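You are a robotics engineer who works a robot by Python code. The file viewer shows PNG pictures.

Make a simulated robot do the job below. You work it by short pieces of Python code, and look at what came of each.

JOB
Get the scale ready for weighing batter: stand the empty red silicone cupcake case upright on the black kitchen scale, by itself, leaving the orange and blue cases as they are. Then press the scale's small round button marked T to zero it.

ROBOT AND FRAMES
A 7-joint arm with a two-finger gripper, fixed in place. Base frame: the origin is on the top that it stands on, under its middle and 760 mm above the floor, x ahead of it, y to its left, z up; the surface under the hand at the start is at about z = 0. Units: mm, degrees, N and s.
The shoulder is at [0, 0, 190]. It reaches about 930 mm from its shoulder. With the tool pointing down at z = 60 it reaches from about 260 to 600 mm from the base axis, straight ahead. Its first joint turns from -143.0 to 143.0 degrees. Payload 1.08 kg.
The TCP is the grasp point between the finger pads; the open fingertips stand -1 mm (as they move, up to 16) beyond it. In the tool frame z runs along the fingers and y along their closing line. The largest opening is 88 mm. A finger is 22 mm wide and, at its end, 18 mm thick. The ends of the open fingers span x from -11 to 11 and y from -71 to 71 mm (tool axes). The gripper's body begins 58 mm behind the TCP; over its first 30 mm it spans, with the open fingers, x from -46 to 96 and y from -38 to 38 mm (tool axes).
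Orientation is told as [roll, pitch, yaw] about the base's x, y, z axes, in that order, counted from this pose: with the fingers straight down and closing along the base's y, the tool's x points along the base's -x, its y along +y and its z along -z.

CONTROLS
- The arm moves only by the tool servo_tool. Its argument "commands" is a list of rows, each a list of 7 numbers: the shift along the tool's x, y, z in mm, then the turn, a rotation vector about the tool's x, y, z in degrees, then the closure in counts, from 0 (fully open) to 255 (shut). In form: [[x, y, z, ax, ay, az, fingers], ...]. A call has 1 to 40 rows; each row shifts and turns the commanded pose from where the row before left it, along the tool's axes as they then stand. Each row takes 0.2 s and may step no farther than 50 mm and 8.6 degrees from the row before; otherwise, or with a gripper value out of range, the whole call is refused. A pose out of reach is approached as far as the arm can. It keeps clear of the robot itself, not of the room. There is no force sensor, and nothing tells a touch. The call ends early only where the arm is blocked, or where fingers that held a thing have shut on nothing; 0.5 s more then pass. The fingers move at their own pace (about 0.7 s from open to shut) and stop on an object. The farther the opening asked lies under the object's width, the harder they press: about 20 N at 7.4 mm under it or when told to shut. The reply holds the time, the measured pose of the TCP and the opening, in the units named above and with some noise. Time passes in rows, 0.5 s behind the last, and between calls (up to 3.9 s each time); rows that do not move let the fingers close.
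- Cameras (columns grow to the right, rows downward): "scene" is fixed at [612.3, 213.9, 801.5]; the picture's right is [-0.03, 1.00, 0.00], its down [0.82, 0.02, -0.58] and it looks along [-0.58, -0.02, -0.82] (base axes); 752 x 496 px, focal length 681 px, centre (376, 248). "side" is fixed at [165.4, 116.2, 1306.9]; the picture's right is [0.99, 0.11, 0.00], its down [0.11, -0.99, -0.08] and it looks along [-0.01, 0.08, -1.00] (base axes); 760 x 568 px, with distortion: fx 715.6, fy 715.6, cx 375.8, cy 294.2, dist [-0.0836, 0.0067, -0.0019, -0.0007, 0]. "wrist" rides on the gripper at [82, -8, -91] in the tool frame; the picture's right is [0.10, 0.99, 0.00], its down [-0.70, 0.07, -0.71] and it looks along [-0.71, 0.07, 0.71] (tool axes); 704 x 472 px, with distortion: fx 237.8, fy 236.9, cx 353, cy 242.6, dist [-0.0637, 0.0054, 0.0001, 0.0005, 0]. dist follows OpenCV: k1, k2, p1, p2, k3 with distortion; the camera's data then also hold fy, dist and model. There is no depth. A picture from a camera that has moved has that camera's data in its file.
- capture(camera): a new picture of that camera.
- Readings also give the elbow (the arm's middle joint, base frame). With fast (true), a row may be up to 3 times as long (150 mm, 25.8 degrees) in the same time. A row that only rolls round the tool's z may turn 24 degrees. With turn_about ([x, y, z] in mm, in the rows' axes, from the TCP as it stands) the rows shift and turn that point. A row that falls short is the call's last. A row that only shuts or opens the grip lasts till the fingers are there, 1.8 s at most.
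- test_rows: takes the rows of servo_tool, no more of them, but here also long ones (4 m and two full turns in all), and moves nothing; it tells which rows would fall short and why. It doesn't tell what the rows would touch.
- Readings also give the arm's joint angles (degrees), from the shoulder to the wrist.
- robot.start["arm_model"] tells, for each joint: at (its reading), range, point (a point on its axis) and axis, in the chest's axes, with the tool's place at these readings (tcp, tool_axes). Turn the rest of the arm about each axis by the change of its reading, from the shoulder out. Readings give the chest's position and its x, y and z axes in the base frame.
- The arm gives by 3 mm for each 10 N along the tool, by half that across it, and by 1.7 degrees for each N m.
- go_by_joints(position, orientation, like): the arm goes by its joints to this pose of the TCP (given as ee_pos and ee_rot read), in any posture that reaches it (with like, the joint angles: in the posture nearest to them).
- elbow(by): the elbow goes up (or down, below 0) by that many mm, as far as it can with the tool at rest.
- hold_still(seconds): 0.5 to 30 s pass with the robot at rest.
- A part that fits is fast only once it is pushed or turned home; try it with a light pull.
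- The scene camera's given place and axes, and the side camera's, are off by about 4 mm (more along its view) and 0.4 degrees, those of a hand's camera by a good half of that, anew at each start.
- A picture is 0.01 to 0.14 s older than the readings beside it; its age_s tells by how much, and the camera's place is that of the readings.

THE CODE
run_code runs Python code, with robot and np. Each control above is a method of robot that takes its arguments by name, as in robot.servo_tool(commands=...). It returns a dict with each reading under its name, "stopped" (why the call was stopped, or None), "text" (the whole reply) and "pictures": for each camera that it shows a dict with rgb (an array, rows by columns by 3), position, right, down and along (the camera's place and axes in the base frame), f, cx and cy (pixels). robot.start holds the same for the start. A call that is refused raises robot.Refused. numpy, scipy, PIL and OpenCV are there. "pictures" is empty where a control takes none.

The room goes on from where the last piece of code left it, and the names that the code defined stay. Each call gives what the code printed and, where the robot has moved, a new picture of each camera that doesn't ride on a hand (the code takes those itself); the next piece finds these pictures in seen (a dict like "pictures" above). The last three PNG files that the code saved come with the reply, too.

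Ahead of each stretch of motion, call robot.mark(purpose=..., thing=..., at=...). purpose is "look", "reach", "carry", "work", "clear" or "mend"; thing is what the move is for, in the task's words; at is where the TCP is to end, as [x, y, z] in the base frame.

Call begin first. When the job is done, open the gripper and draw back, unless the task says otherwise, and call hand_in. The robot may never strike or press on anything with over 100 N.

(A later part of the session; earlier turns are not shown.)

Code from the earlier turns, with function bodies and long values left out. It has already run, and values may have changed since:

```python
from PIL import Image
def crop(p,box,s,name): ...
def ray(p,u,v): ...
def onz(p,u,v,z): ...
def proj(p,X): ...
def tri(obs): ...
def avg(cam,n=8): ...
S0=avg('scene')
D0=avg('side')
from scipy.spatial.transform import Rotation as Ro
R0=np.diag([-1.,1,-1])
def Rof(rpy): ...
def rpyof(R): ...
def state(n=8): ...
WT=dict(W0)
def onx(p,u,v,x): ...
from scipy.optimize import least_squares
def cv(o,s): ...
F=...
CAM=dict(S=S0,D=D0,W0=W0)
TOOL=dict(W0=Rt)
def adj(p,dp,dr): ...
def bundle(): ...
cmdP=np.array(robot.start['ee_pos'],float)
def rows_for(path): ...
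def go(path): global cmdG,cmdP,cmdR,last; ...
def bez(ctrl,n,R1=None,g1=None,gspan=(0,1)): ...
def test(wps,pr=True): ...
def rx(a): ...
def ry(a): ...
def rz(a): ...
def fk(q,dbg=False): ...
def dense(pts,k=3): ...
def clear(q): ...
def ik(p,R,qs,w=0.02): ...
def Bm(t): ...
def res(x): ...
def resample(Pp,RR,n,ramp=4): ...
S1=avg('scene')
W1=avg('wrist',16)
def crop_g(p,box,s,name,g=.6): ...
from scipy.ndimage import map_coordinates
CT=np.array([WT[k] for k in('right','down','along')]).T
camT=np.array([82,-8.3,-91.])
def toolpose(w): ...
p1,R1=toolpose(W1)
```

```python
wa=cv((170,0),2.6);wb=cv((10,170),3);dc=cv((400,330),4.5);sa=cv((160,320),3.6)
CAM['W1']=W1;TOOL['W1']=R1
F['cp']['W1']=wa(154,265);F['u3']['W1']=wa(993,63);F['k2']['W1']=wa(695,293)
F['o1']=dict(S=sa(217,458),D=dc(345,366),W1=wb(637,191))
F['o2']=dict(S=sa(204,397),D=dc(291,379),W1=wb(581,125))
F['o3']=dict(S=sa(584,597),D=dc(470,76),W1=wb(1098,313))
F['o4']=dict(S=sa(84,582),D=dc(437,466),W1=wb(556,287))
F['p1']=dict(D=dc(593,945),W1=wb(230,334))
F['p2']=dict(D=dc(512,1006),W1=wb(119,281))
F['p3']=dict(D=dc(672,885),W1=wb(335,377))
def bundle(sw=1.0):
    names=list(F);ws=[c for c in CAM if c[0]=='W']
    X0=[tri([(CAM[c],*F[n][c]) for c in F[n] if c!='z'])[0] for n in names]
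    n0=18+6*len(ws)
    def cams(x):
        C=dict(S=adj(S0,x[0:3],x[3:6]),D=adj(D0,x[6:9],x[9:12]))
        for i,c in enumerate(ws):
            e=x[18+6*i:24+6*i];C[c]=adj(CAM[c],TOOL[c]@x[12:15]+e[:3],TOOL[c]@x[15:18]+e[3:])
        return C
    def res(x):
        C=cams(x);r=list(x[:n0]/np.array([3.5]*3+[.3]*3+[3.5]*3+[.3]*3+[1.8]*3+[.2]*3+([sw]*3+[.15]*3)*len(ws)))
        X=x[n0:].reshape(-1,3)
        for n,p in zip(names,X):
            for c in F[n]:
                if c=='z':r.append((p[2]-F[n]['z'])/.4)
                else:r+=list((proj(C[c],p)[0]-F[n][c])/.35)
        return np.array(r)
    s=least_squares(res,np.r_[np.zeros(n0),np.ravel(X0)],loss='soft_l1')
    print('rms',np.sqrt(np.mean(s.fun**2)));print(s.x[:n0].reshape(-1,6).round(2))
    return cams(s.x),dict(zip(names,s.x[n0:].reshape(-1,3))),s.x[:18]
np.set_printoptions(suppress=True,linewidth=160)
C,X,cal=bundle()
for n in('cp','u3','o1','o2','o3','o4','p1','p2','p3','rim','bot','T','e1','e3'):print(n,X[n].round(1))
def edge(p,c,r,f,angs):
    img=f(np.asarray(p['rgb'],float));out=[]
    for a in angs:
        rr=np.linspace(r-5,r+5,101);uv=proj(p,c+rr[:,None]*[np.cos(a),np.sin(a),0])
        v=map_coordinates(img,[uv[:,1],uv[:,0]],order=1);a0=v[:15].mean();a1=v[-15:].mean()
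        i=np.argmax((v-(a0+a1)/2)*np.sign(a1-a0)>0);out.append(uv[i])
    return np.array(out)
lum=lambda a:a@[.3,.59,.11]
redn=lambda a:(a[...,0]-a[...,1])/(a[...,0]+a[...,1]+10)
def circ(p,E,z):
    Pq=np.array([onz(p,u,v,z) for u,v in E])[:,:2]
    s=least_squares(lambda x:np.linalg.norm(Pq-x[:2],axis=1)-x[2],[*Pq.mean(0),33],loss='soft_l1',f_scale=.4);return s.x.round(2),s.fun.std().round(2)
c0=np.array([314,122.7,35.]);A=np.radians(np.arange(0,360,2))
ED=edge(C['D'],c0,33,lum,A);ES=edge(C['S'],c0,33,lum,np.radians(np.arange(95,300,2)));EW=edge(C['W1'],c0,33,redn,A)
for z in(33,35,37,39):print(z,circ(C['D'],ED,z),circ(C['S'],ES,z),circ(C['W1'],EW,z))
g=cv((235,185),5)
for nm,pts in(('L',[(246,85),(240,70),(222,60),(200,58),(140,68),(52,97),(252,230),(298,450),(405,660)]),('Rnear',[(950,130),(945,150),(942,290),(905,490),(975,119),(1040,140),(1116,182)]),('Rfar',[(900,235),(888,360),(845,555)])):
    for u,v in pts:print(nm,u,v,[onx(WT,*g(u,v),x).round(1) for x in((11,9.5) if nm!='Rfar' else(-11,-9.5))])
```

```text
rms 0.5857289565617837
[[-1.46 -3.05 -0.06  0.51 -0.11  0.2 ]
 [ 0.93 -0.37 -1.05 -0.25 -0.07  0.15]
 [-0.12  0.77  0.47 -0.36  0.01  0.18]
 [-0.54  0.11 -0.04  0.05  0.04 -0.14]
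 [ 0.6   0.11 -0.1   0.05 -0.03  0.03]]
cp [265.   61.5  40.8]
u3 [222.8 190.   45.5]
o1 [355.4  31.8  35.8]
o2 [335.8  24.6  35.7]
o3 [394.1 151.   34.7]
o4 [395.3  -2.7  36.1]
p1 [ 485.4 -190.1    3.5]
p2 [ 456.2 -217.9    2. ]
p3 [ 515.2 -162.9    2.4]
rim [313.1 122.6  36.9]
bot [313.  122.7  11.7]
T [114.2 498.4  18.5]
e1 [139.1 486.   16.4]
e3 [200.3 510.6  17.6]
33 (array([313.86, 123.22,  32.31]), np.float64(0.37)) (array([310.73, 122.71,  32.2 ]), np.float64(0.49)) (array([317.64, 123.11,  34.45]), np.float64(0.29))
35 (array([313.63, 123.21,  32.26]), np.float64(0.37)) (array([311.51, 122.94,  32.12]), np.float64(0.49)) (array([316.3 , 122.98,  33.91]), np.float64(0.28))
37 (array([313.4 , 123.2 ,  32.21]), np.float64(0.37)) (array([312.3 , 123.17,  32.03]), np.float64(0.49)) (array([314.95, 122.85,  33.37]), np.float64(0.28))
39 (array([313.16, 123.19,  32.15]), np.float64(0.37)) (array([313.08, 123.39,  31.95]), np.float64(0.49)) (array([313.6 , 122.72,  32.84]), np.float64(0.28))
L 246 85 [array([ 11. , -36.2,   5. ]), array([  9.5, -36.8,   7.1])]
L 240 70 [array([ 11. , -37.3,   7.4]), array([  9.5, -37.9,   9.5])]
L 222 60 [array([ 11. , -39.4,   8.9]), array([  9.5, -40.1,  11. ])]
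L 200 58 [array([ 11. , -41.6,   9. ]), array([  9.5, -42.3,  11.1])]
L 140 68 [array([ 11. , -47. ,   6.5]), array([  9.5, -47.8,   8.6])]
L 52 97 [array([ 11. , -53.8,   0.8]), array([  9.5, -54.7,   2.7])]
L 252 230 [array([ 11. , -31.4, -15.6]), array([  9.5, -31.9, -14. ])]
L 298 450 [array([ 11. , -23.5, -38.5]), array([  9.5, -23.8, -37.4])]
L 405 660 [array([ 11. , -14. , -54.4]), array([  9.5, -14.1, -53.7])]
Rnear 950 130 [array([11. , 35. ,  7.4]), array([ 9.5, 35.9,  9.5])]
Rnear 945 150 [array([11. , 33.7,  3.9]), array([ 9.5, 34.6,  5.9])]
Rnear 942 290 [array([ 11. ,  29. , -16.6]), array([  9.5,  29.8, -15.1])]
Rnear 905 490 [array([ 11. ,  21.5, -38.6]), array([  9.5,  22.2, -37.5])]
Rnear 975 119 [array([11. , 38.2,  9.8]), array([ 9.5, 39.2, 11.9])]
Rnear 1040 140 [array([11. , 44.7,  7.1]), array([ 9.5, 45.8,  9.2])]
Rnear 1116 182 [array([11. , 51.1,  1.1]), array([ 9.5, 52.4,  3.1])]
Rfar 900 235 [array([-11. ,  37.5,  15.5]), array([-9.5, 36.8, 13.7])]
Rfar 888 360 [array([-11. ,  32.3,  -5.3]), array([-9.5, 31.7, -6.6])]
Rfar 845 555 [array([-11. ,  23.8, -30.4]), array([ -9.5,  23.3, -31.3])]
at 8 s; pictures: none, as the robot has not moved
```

```python
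def toframe(p,wcal):
    # express camera p in the nominal tool frame in which the wrist camera is WT
    M=np.array([wcal[k] for k in('right','down','along')]).T
    R=Ro.from_matrix(M@np.linalg.inv(CT)).as_matrix();o=wcal['position']-R@WT['position']
    q=dict(p);q['position']=R.T@(p['position']-o)
    for k in('right','down','along'):q[k]=R.T@p[k]
    return q,o,R
St,o1,Rr=toframe(dict(C['S'],rgb=S1['rgb']),C['W1']);print(o1,rpyof(Rr))
sc=cv((245,355),9)
pp=proj(St,np.array([[-11,-53.8,.8],[-11,51.1,1.1],[-9.5,-41.5,11.2],[-9.5,39.2,11.9]]))
print((pp+.5-[245,355])*9)
# edges in linear light, green channel
lin=lambda a:(a[...,1]/255)**2.2
gam=lambda a:a[...,1]
for nm,f in(('lin',lin),('gam',gam)):
    ED=edge(C['D'],c0,33,f,A);ES=edge(C['S'],c0,33,f,np.radians(np.arange(95,300,2)))
    EW=edge(C['W1'],np.array([314.5,122.8,38]),33,f,np.radians(np.arange(-100,100,1)))
    for z in(36,38,40):print(nm,z,circ(C['D'],ED,z)[0],circ(C['S'],ES,z)[0],circ(C['W1'],EW,z)[0])
from PIL import ImageDraw
def over(p,box,s,name,curves,g=.8):
    im=Image.fromarray((255*(np.asarray(p['rgb'],float)/255)**g).astype('uint8')).crop(box);im=im.resize((int(im.width*s),int(im.height*s)),Image.BICUBIC);d=ImageDraw.Draw(im)
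    for Pq,col in curves:
        for u,v in (proj(p,np.array(Pq,float))+.5-box[:2])*s:d.ellipse([u-1.5,v-1.5,u+1.5,v+1.5],fill=col)
    im.save(name)
ring=lambda c,r,n=60:[np.array(c)+[r*np.cos(a),r*np.sin(a),0] for a in np.linspace(0,2*np.pi,n,endpoint=False)]
cu=[(ring([313.9,122.9,38.3],32.8),'lime'),(ring([313.9,122.9,28.8],32.8),'yellow'),(ring([313.9,122.9,11],21),'cyan')]
over(C['W1'],(288,128,418,245),8,'a.png',cu);over(C['S'],(268,380,340,450),14,'b.png',cu);over(C['D'],(433,332,483,382),18,'c.png',cu)
```

```text
[313.13238448 124.36094444  70.27310998] [ 0.49173441  0.11633145 -0.23679246]
[[ 79.76075325 502.29363904]
 [918.80125364 531.6840676 ]
 [190.46603668 525.41310778]
 [828.34438802 549.17207346]]
lin 36 [313.2  122.82  33.26] [312.27 122.75  32.97] [315.6  123.68  34.32]
lin 38 [312.97 122.81  33.21] [313.05 122.98  32.88] [314.25 123.54  33.77]
lin 40 [312.74 122.8   33.16] [313.83 123.21  32.79] [312.9  123.4   33.22]
gam 36 [313.32 122.92  32.46] [312.15 122.77  32.4 ] [315.51 123.64  33.96]
gam 38 [313.09 122.91  32.41] [312.93 123.    32.32] [314.17 123.5   33.41]
gam 40 [312.86 122.9   32.36] [313.71 123.23  32.23] [312.82 123.37  32.87]
at 8 s; pictures: a.png, b.png, c.png
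```

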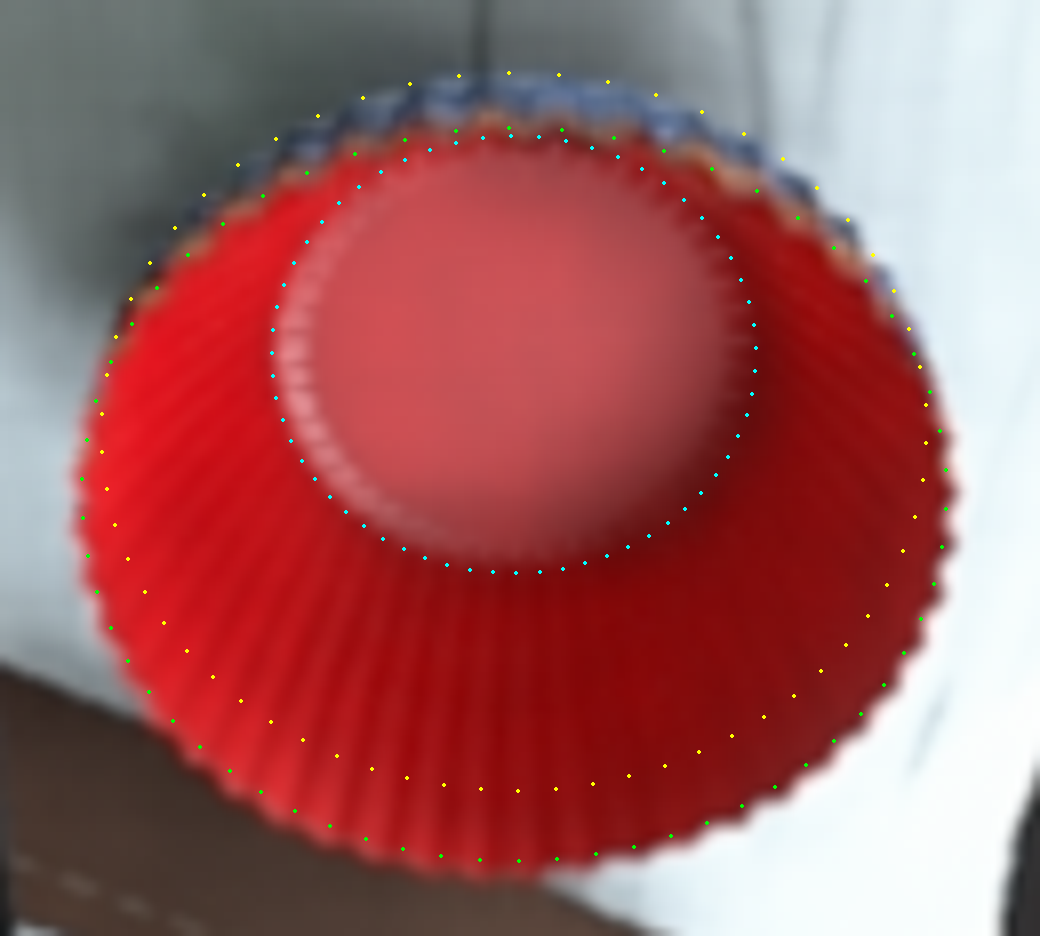

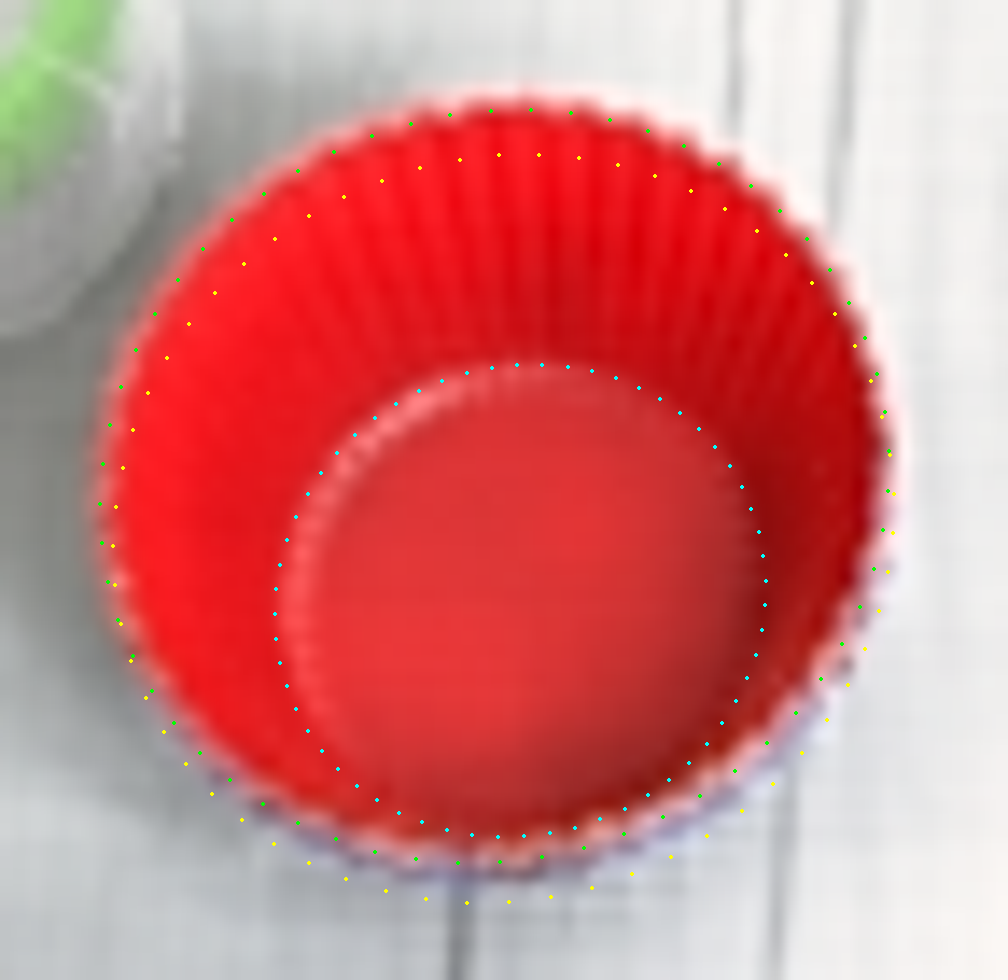

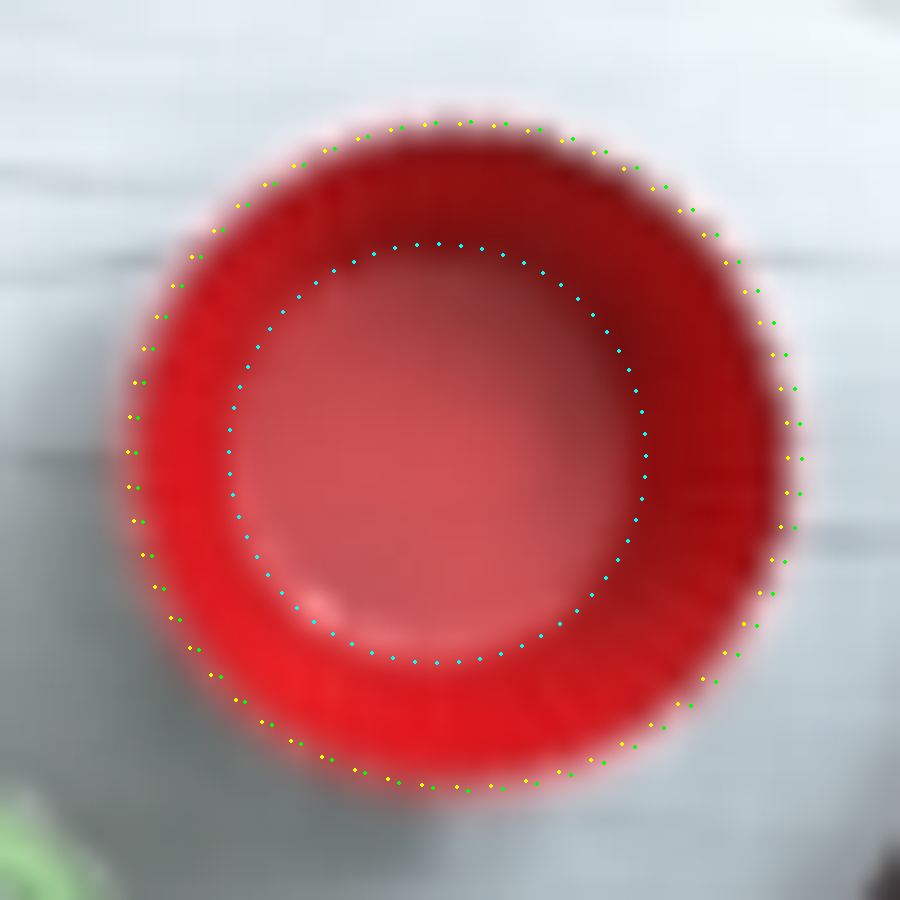

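```python
tgt=cmdP+[0,0,-20]
robot.mark(purpose='reach',thing='red silicone cupcake case',at=tgt.tolist())
go(bez([tgt],5))
W2=avg('wrist',12);S2=avg('scene');print(toolpose(W2)[0],fk(np.array(last['joint angles']))[0])
crop_g(W2,(235,140,475,290),5,'a.png',.7);crop(S2,(245,360,360,455),9,'b.png')
```

```text
t: 9.2
ee_pos: [314.0, 121.8, 48.7]
ee_rot: [-0.1, 0.1, -0.3]
gripper_width: 61.7
joint angles: [-21.6, 15.5, 1.1, 31.0, -9.6, 3.1, 29.7]
elbow: [288.4, 110.8, 445.2]
joints allow a turn about the tool's z of: [210.0, -250.0]
chest position: [-0.5, 0.8, 275.5]
chest axes: [[1.0, 0.0, 0.0], [0.0, 1.0, 0.0], [0.0, 0.0, 1.0]] None
[315.57209214 121.27424322  48.77182097] [315.62397803 122.21810603  49.80592963]
at 9 s; pictures: scene, side, a.png, b.png
```

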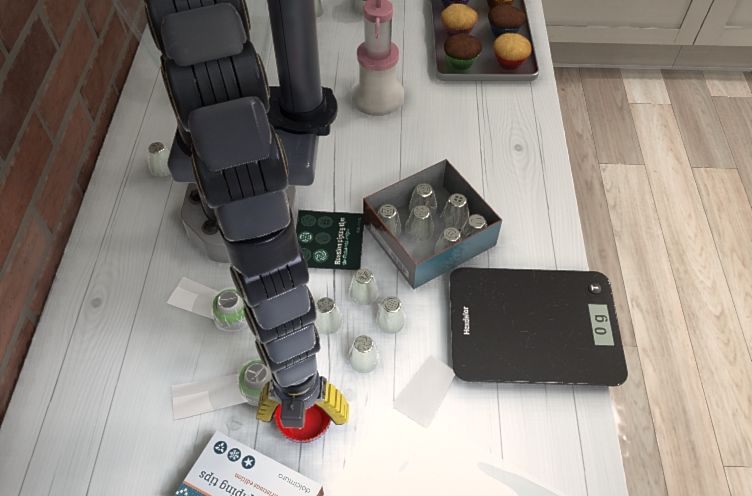

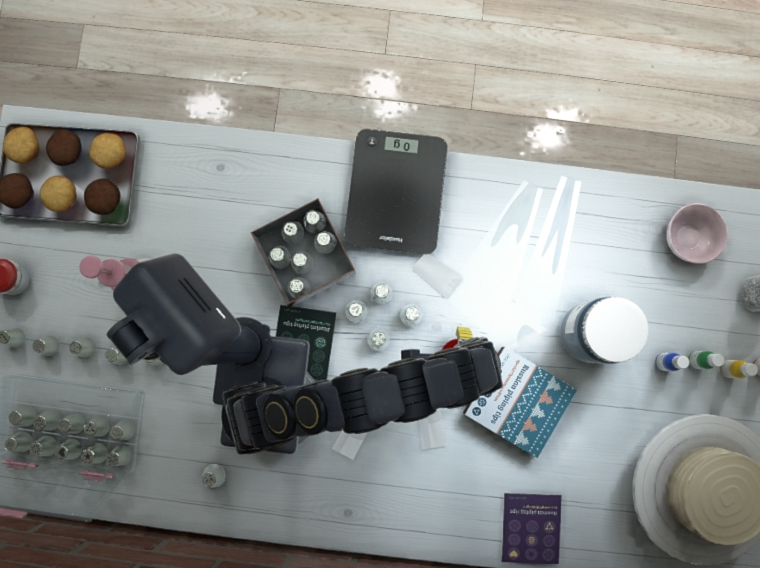

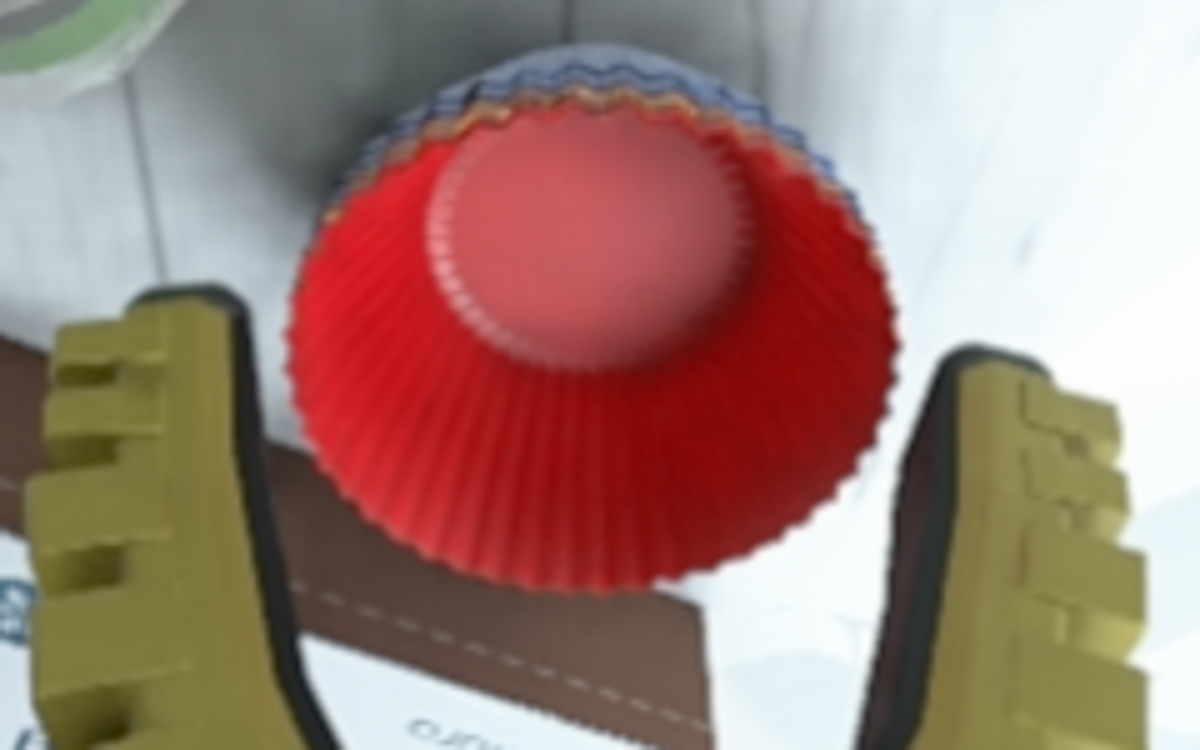

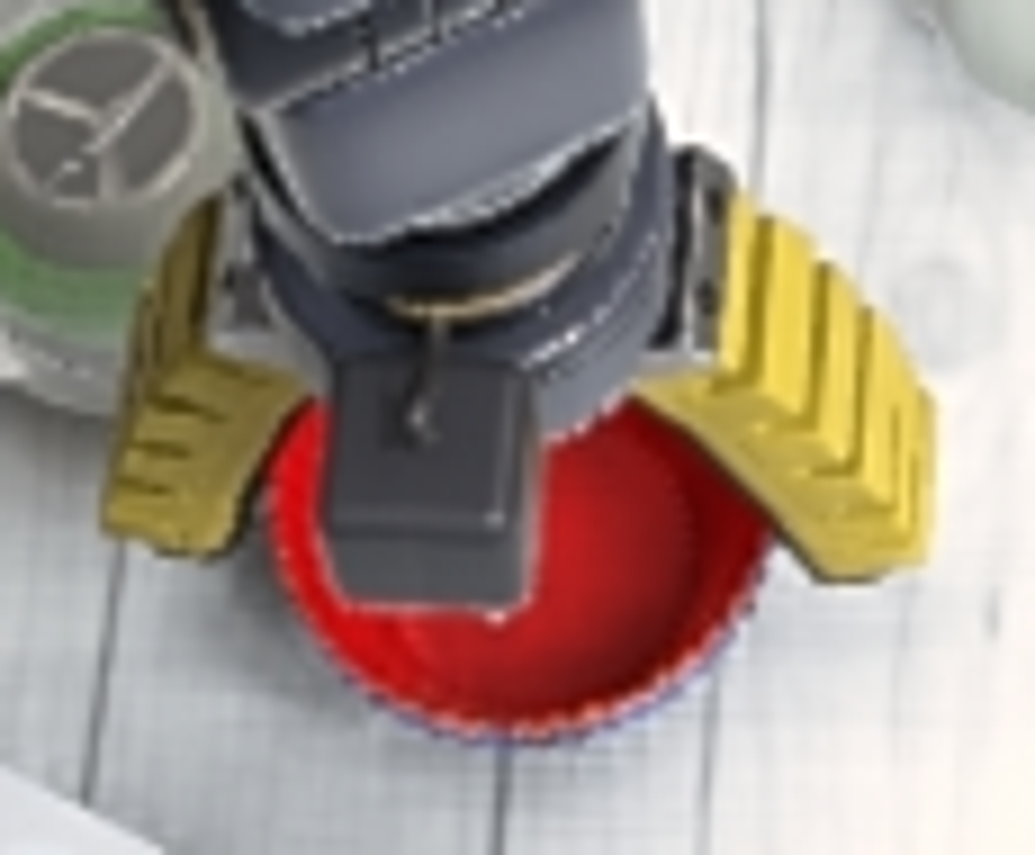

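```python
def intool(w):
    q=dict(WT);q['rgb']=w['rgb'];return q
T2=intool(W2)
E2=edge(T2,np.array([0,-1,10.]),33,redn,np.radians(np.arange(0,360,1)))
E2g=edge(T2,np.array([0,-1,10.]),33,gam,np.radians(np.arange(80,280,1)))
T1=intool(W1);E1=edge(T1,np.array([0,-1,31.]),33,redn,np.radians(np.arange(0,360,1)))
for z in(8,9,10,11,12,13):print(z,circ(T2,E2,z),circ(T2,E2g,z),'|',circ(T1,E1,z+20))
crop_g(W2,(305,142,405,190),11,'a.png',.8)
cu=[(ring([0.5,-1,10.5],33.2),'lime'),([[x,36,11.5] for x in np.linspace(-9.5,9.5,9)]+[[x,-38,11.5] for x in np.linspace(-9.5,9.5,9)],'cyan')]
over(T2,(255,140,455,270),5.5,'b.png',cu)
```

```text
8 (array([ 2.08, -1.85, 32.36]), np.float64(0.61)) (array([ 0.98, -0.42, 30.73]), np.float64(0.64)) | (array([ 1.23, -2.32, 32.26]), np.float64(0.51))
9 (array([ 1.27, -1.78, 32.68]), np.float64(0.61)) (array([ 0.16, -0.33, 31.05]), np.float64(0.65)) | (array([ 0.55, -2.26, 32.53]), np.float64(0.51))
10 (array([ 0.46, -1.7 , 33.01]), np.float64(0.62)) (array([-0.66, -0.25, 31.36]), np.float64(0.65)) | (array([-0.13, -2.21, 32.8 ]), np.float64(0.51))
11 (array([-0.35, -1.63, 33.34]), np.float64(0.63)) (array([-1.48, -0.16, 31.67]), np.float64(0.66)) | (array([-0.81, -2.15, 33.08]), np.float64(0.52))
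12 (array([-1.15, -1.56, 33.67]), np.float64(0.63)) (array([-2.3 , -0.07, 31.98]), np.float64(0.67)) | (array([-1.49, -2.09, 33.35]), np.float64(0.52))
13 (array([-1.96, -1.49, 34.  ]), np.float64(0.64)) (array([-3.12,  0.02, 32.29]), np.float64(0.67)) | (array([-2.16, -2.04, 33.62]), np.float64(0.53))
at 9 s; pictures: a.png, b.png
```

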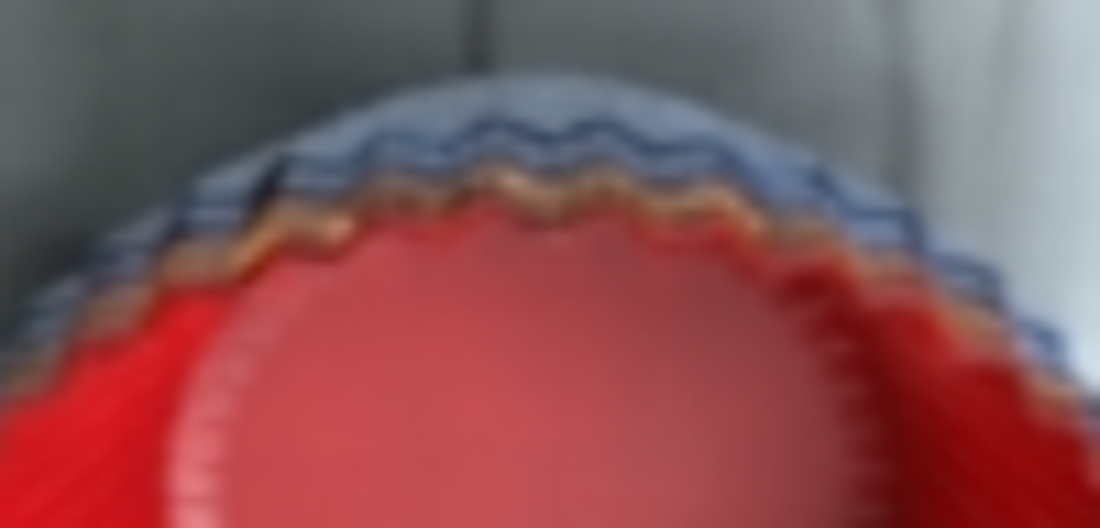

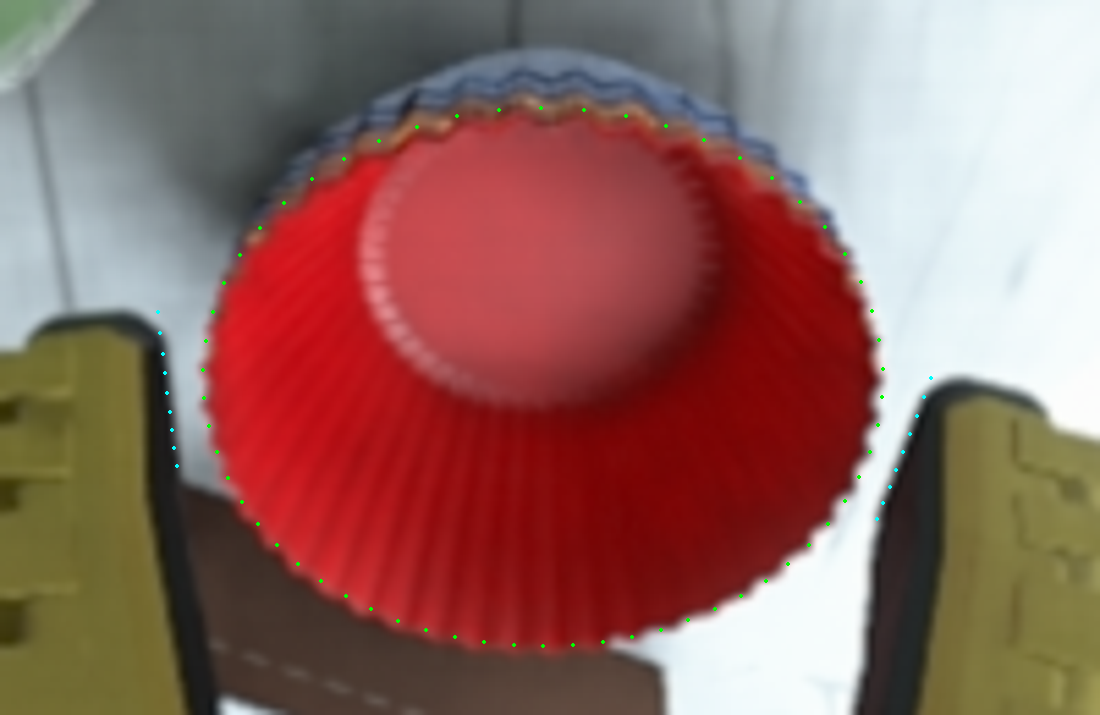

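```python
tgt=cmdP+[0,0,-0.6]
robot.mark(purpose='reach',thing='red silicone cupcake case',at=tgt.tolist())
go([(tgt,R0,97),(tgt,R0,97)])
W3=avg('wrist',12);S3=avg('scene');T3=intool(W3)
over(T3,(255,140,455,270),5.5,'a.png',[(ring([0.5,-1,10.5],33.2),'lime')]);crop(S3,(245,360,360,455),9,'b.png')
```

```text
t: 10.0
ee_pos: [314.2, 121.0, 47.7]
ee_rot: [-0.1, 0.1, -0.3]
gripper_width: 56.5
joint angles: [-21.6, 15.6, 1.1, 31.0, -9.6, 3.1, 29.7]
elbow: [292.3, 107.7, 442.8]
joints allow a turn about the tool's z of: [210.0, -250.0]
chest position: [-0.5, 0.8, 275.5]
chest axes: [[1.0, 0.0, 0.0], [0.0, 1.0, 0.0], [0.0, 0.0, 1.0]] None
at 10 s; pictures: scene, side, a.png, b.png
```

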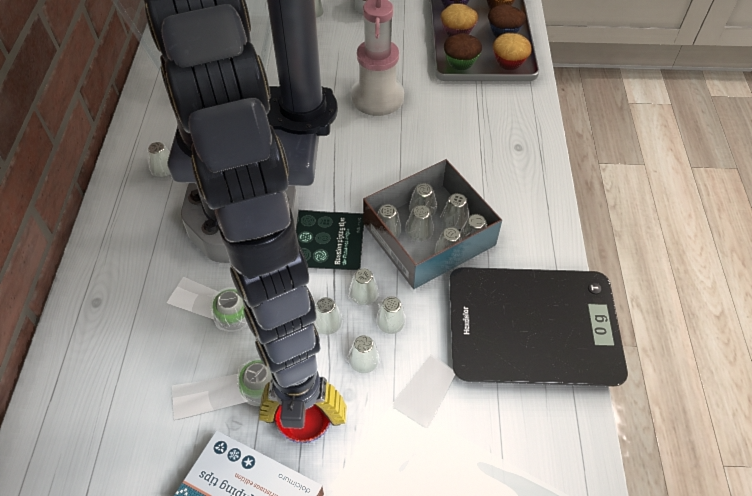

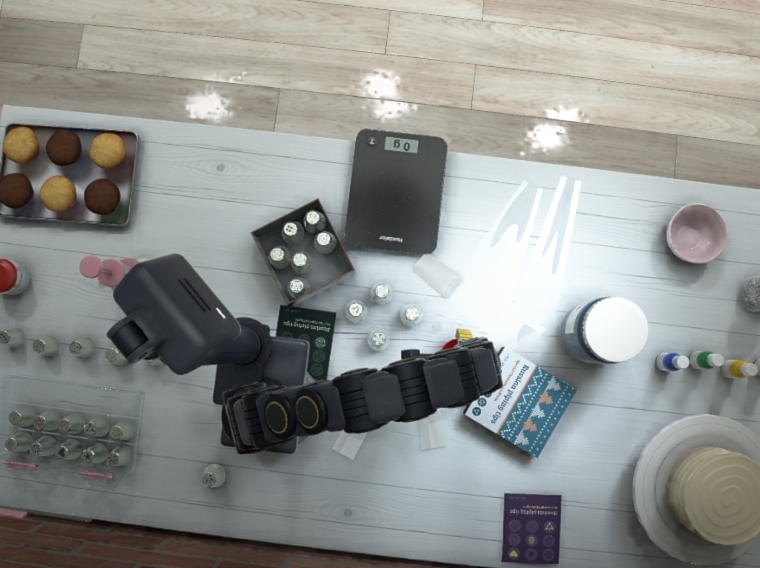

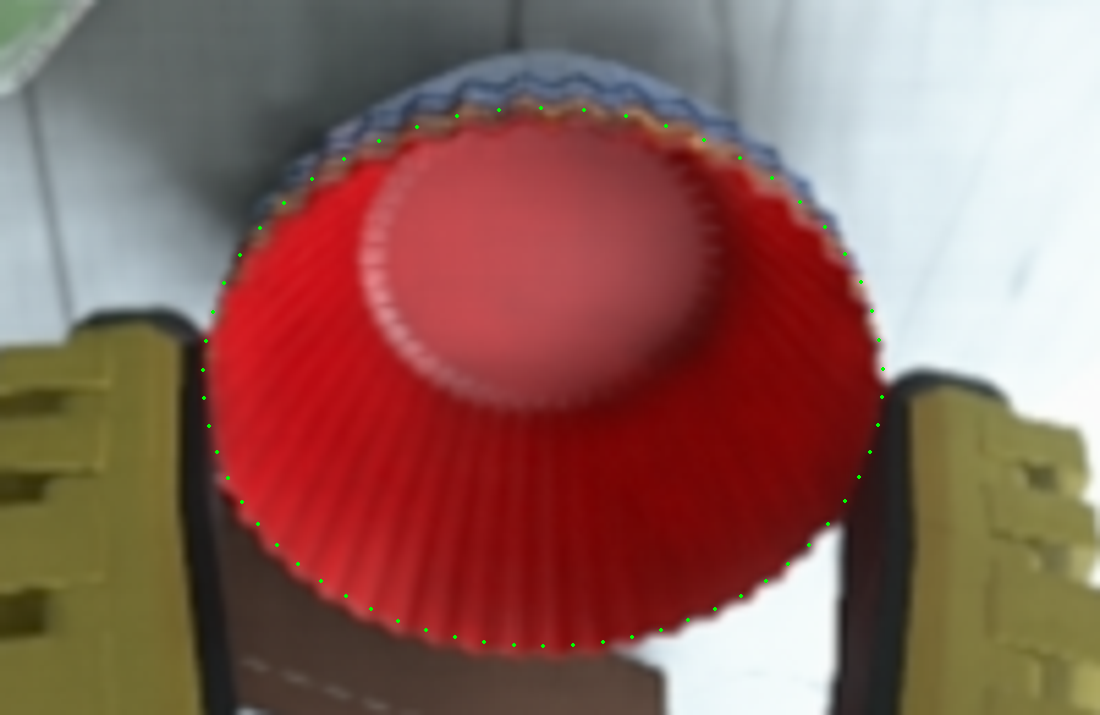

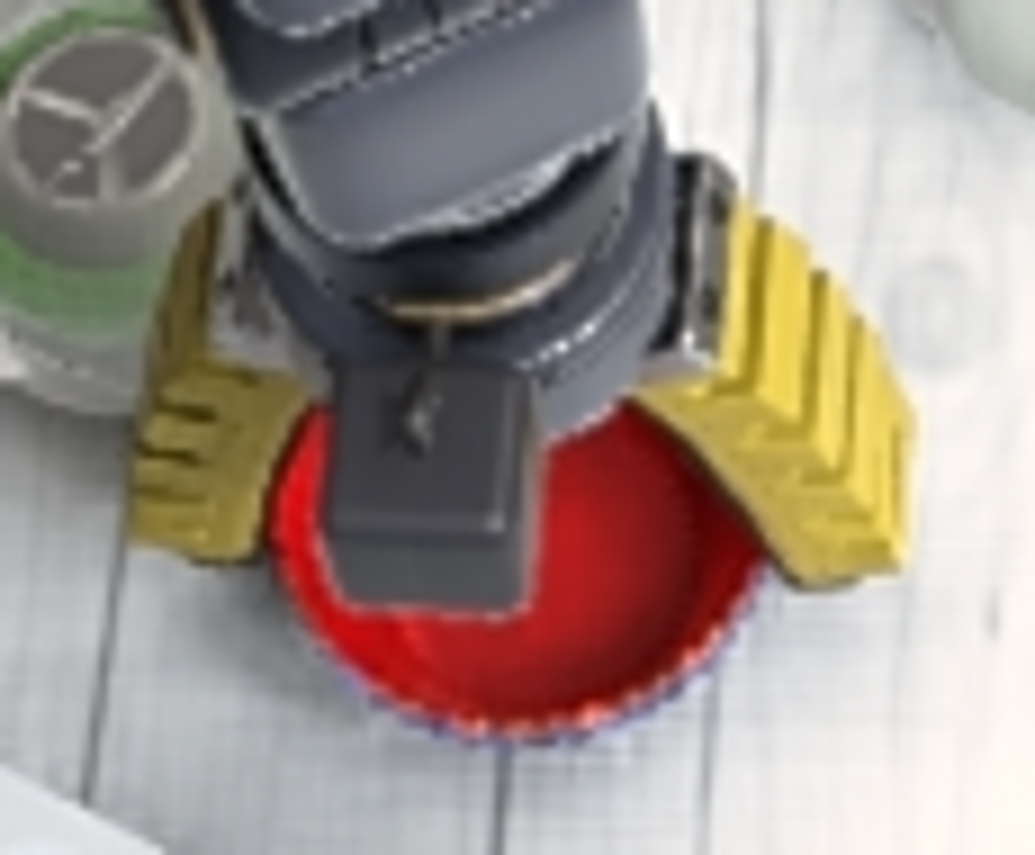

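```python
h=cv((255,140),5.5)
for nm,x,pts in(('L',9.5,[(203,345),(190,318),(150,307)]),('Lfar',-9.5,[(220,480)]),('R',9.5,[(888,385),(925,368)]),('Rfar',-9.5,[(843,525),(838,620),(836,680)])):
    for u,v in pts:print(nm,onx(WT,*h(u,v),x).round(1))
crop_g(W3,(262,185,322,275),11,'a.png',.45);crop_g(W3,(390,195,450,285),11,'b.png',.45)
```

```text
L [  9.5 -32.9   7. ]
L [  9.5 -34.9  11. ]
L [  9.5 -38.9  12.3]
Lfar [ -9.5 -33.2   9.8]
R [ 9.5 31.3  9.7]
R [ 9.5 35.7 13.1]
Rfar [-9.5 32.  10.2]
Rfar [-9.5 29.3 -3.8]
Rfar [ -9.5  27.8 -11.6]
at 10 s; pictures: a.png, b.png
```

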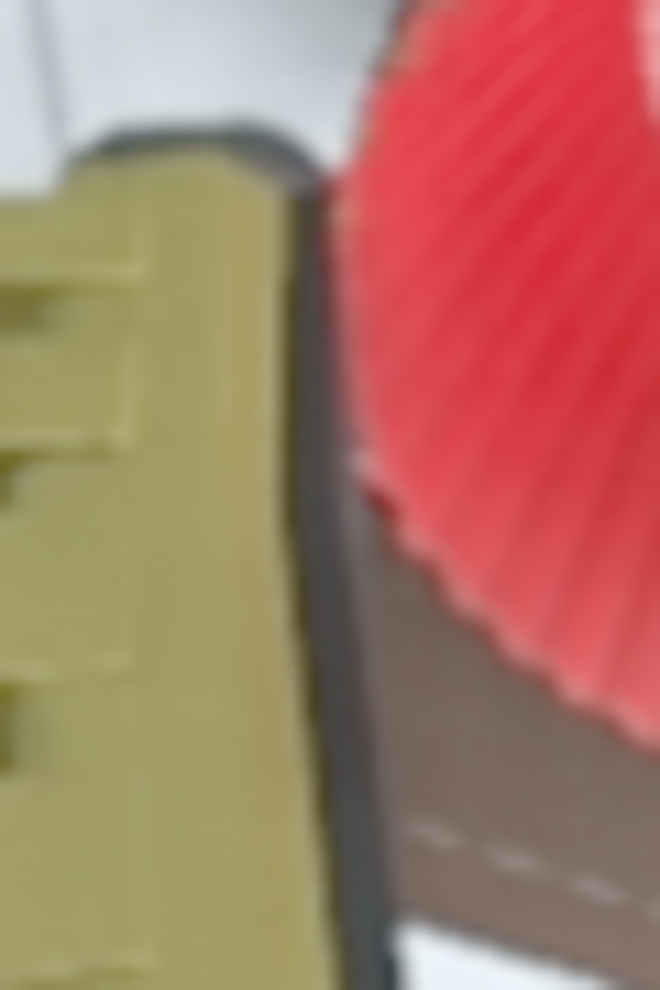

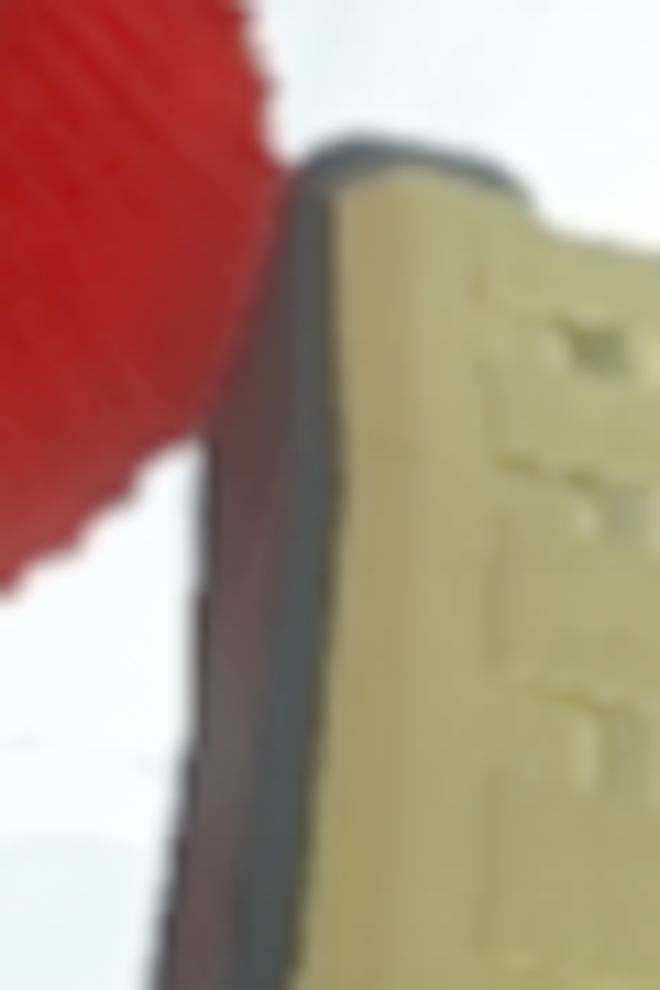

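```python
graspP=cmdP.copy()
tgt=cmdP+[0,0,18]
robot.mark(purpose='carry',thing='red silicone cupcake case',at=tgt.tolist())
go(bez([tgt],6))
W4=avg('wrist',12);S4=avg('scene');T4=intool(W4)
over(T4,(255,115,455,270),5.5,'a.png',[(ring([0.5,-1,10.5],33.2),'lime')]);crop(S4,(245,355,360,455),9,'b.png')
```

```text
t: 11.5
ee_pos: [312.3, 121.2, 65.6]
ee_rot: [-0.1, 0.2, -0.4]
gripper_width: 56.5
joint angles: [-21.6, 14.4, 1.3, 31.2, -9.6, 4.0, 29.4]
elbow: [283.8, 104.8, 461.1]
joints allow a turn about the tool's z of: [200.0, -250.0]
chest position: [-0.5, 0.8, 275.5]
chest axes: [[1.0, 0.0, 0.0], [0.0, 1.0, 0.0], [0.0, 0.0, 1.0]] None
at 12 s; pictures: scene, side, a.png, b.png
```

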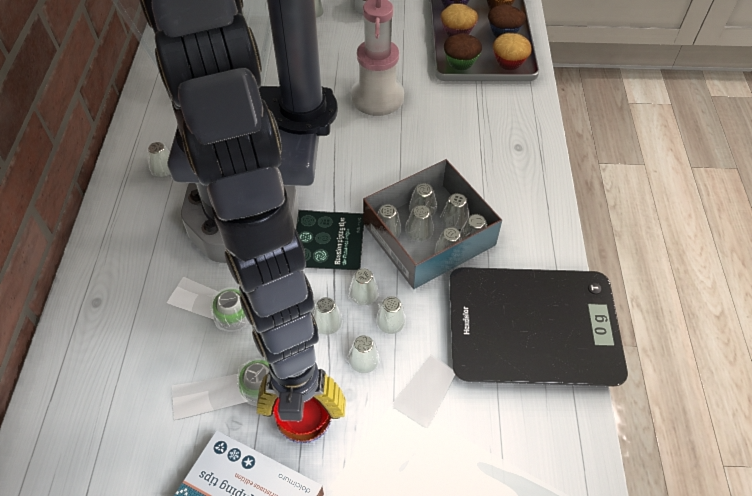

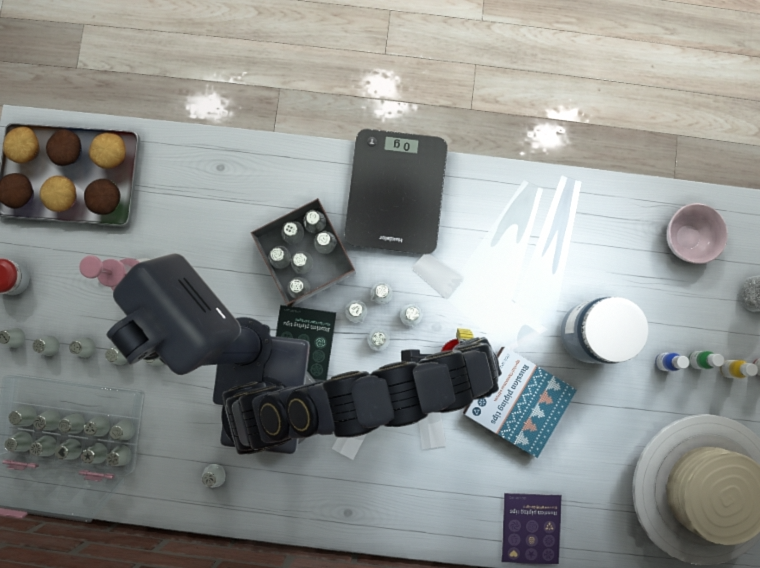

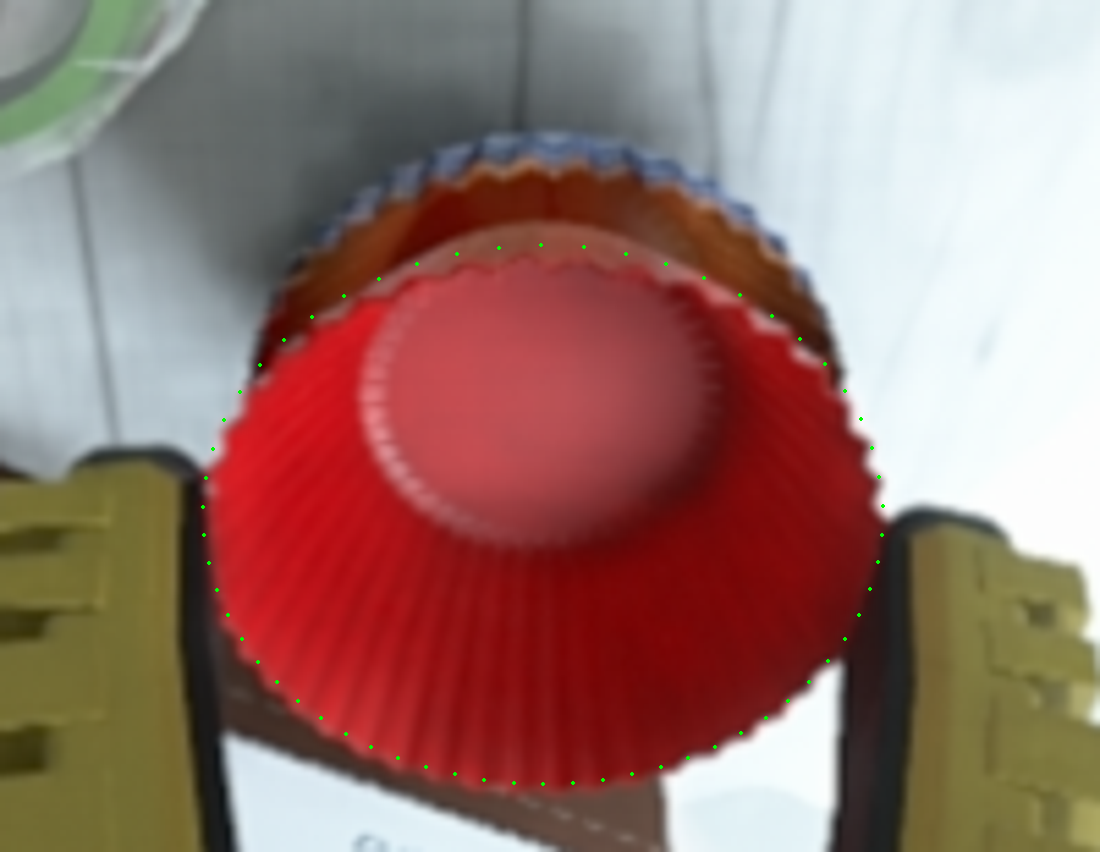

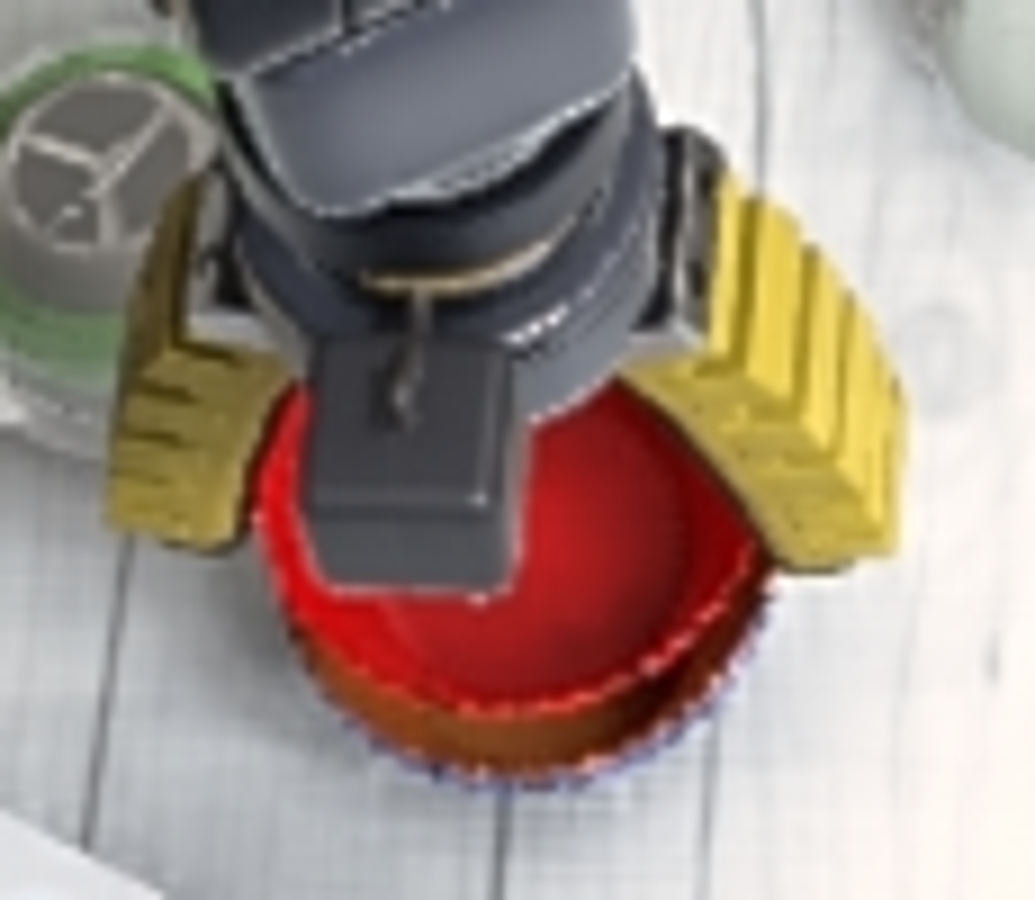

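```python
place=np.array([171,402,56.5])
path=bez([(314,122.7,125),(305,150,150),(185,385,145),(171,402,120),place],19)
for p,R,g_ in path:print(p.round(0),end=' ')
t=robot.test_rows(commands=rows_for(path+[(np.array(w,float),R0,97) for w in[(171,402,90),(114,495,80),(114,495,30)]]));print(t['text'])
if t['text'].startswith('every'):
    robot.mark(purpose='carry',thing='red silicone cupcake case',at=place.tolist())
    go(path)
    W5=avg('wrist',12);S5=avg('scene');T5=intool(W5)
    over(T5,(255,115,455,270),5,'a.png',[(ring([0.5,-1,10.5],33.2),'lime')]);crop(S5,(440,245,640,400),5,'b.png');crop(W5,(0,0,704,472),1.6,'c.png')
```

```text
[314. 123.  69.] [314. 123.  77.] [312. 127.  91.] [308. 136. 106.] [300. 153. 117.] [290. 175. 125.] [278. 199. 130.] [265. 225. 133.] [251. 252. 134.] [237. 279. 134.] [223. 306. 131.] [210. 332. 127.] [197. 356. 121.] [186. 376. 111.] [177. 391.  98.] [173. 399.  82.] [171. 402.  68.] [171. 402.  60.] [171. 402.  56.] every row is in reach
t: 15.9
ee_pos: [171.9, 400.9, 55.9]
ee_rot: [0.0, -0.1, -0.3]
gripper_width: 57.7
joint angles: [-61.7, 18.7, -6.0, 22.9, 12.5, 10.8, 61.5]
elbow: [126.4, 321.9, 430.7]
joints allow a turn about the tool's z of: [120.0, -110.0]
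chest position: [-0.5, 0.8, 275.5]
chest axes: [[1.0, 0.0, 0.0], [0.0, 1.0, 0.0], [0.0, 0.0, 1.0]] None
at 16 s; pictures: scene, side, a.png, b.png, c.png
```

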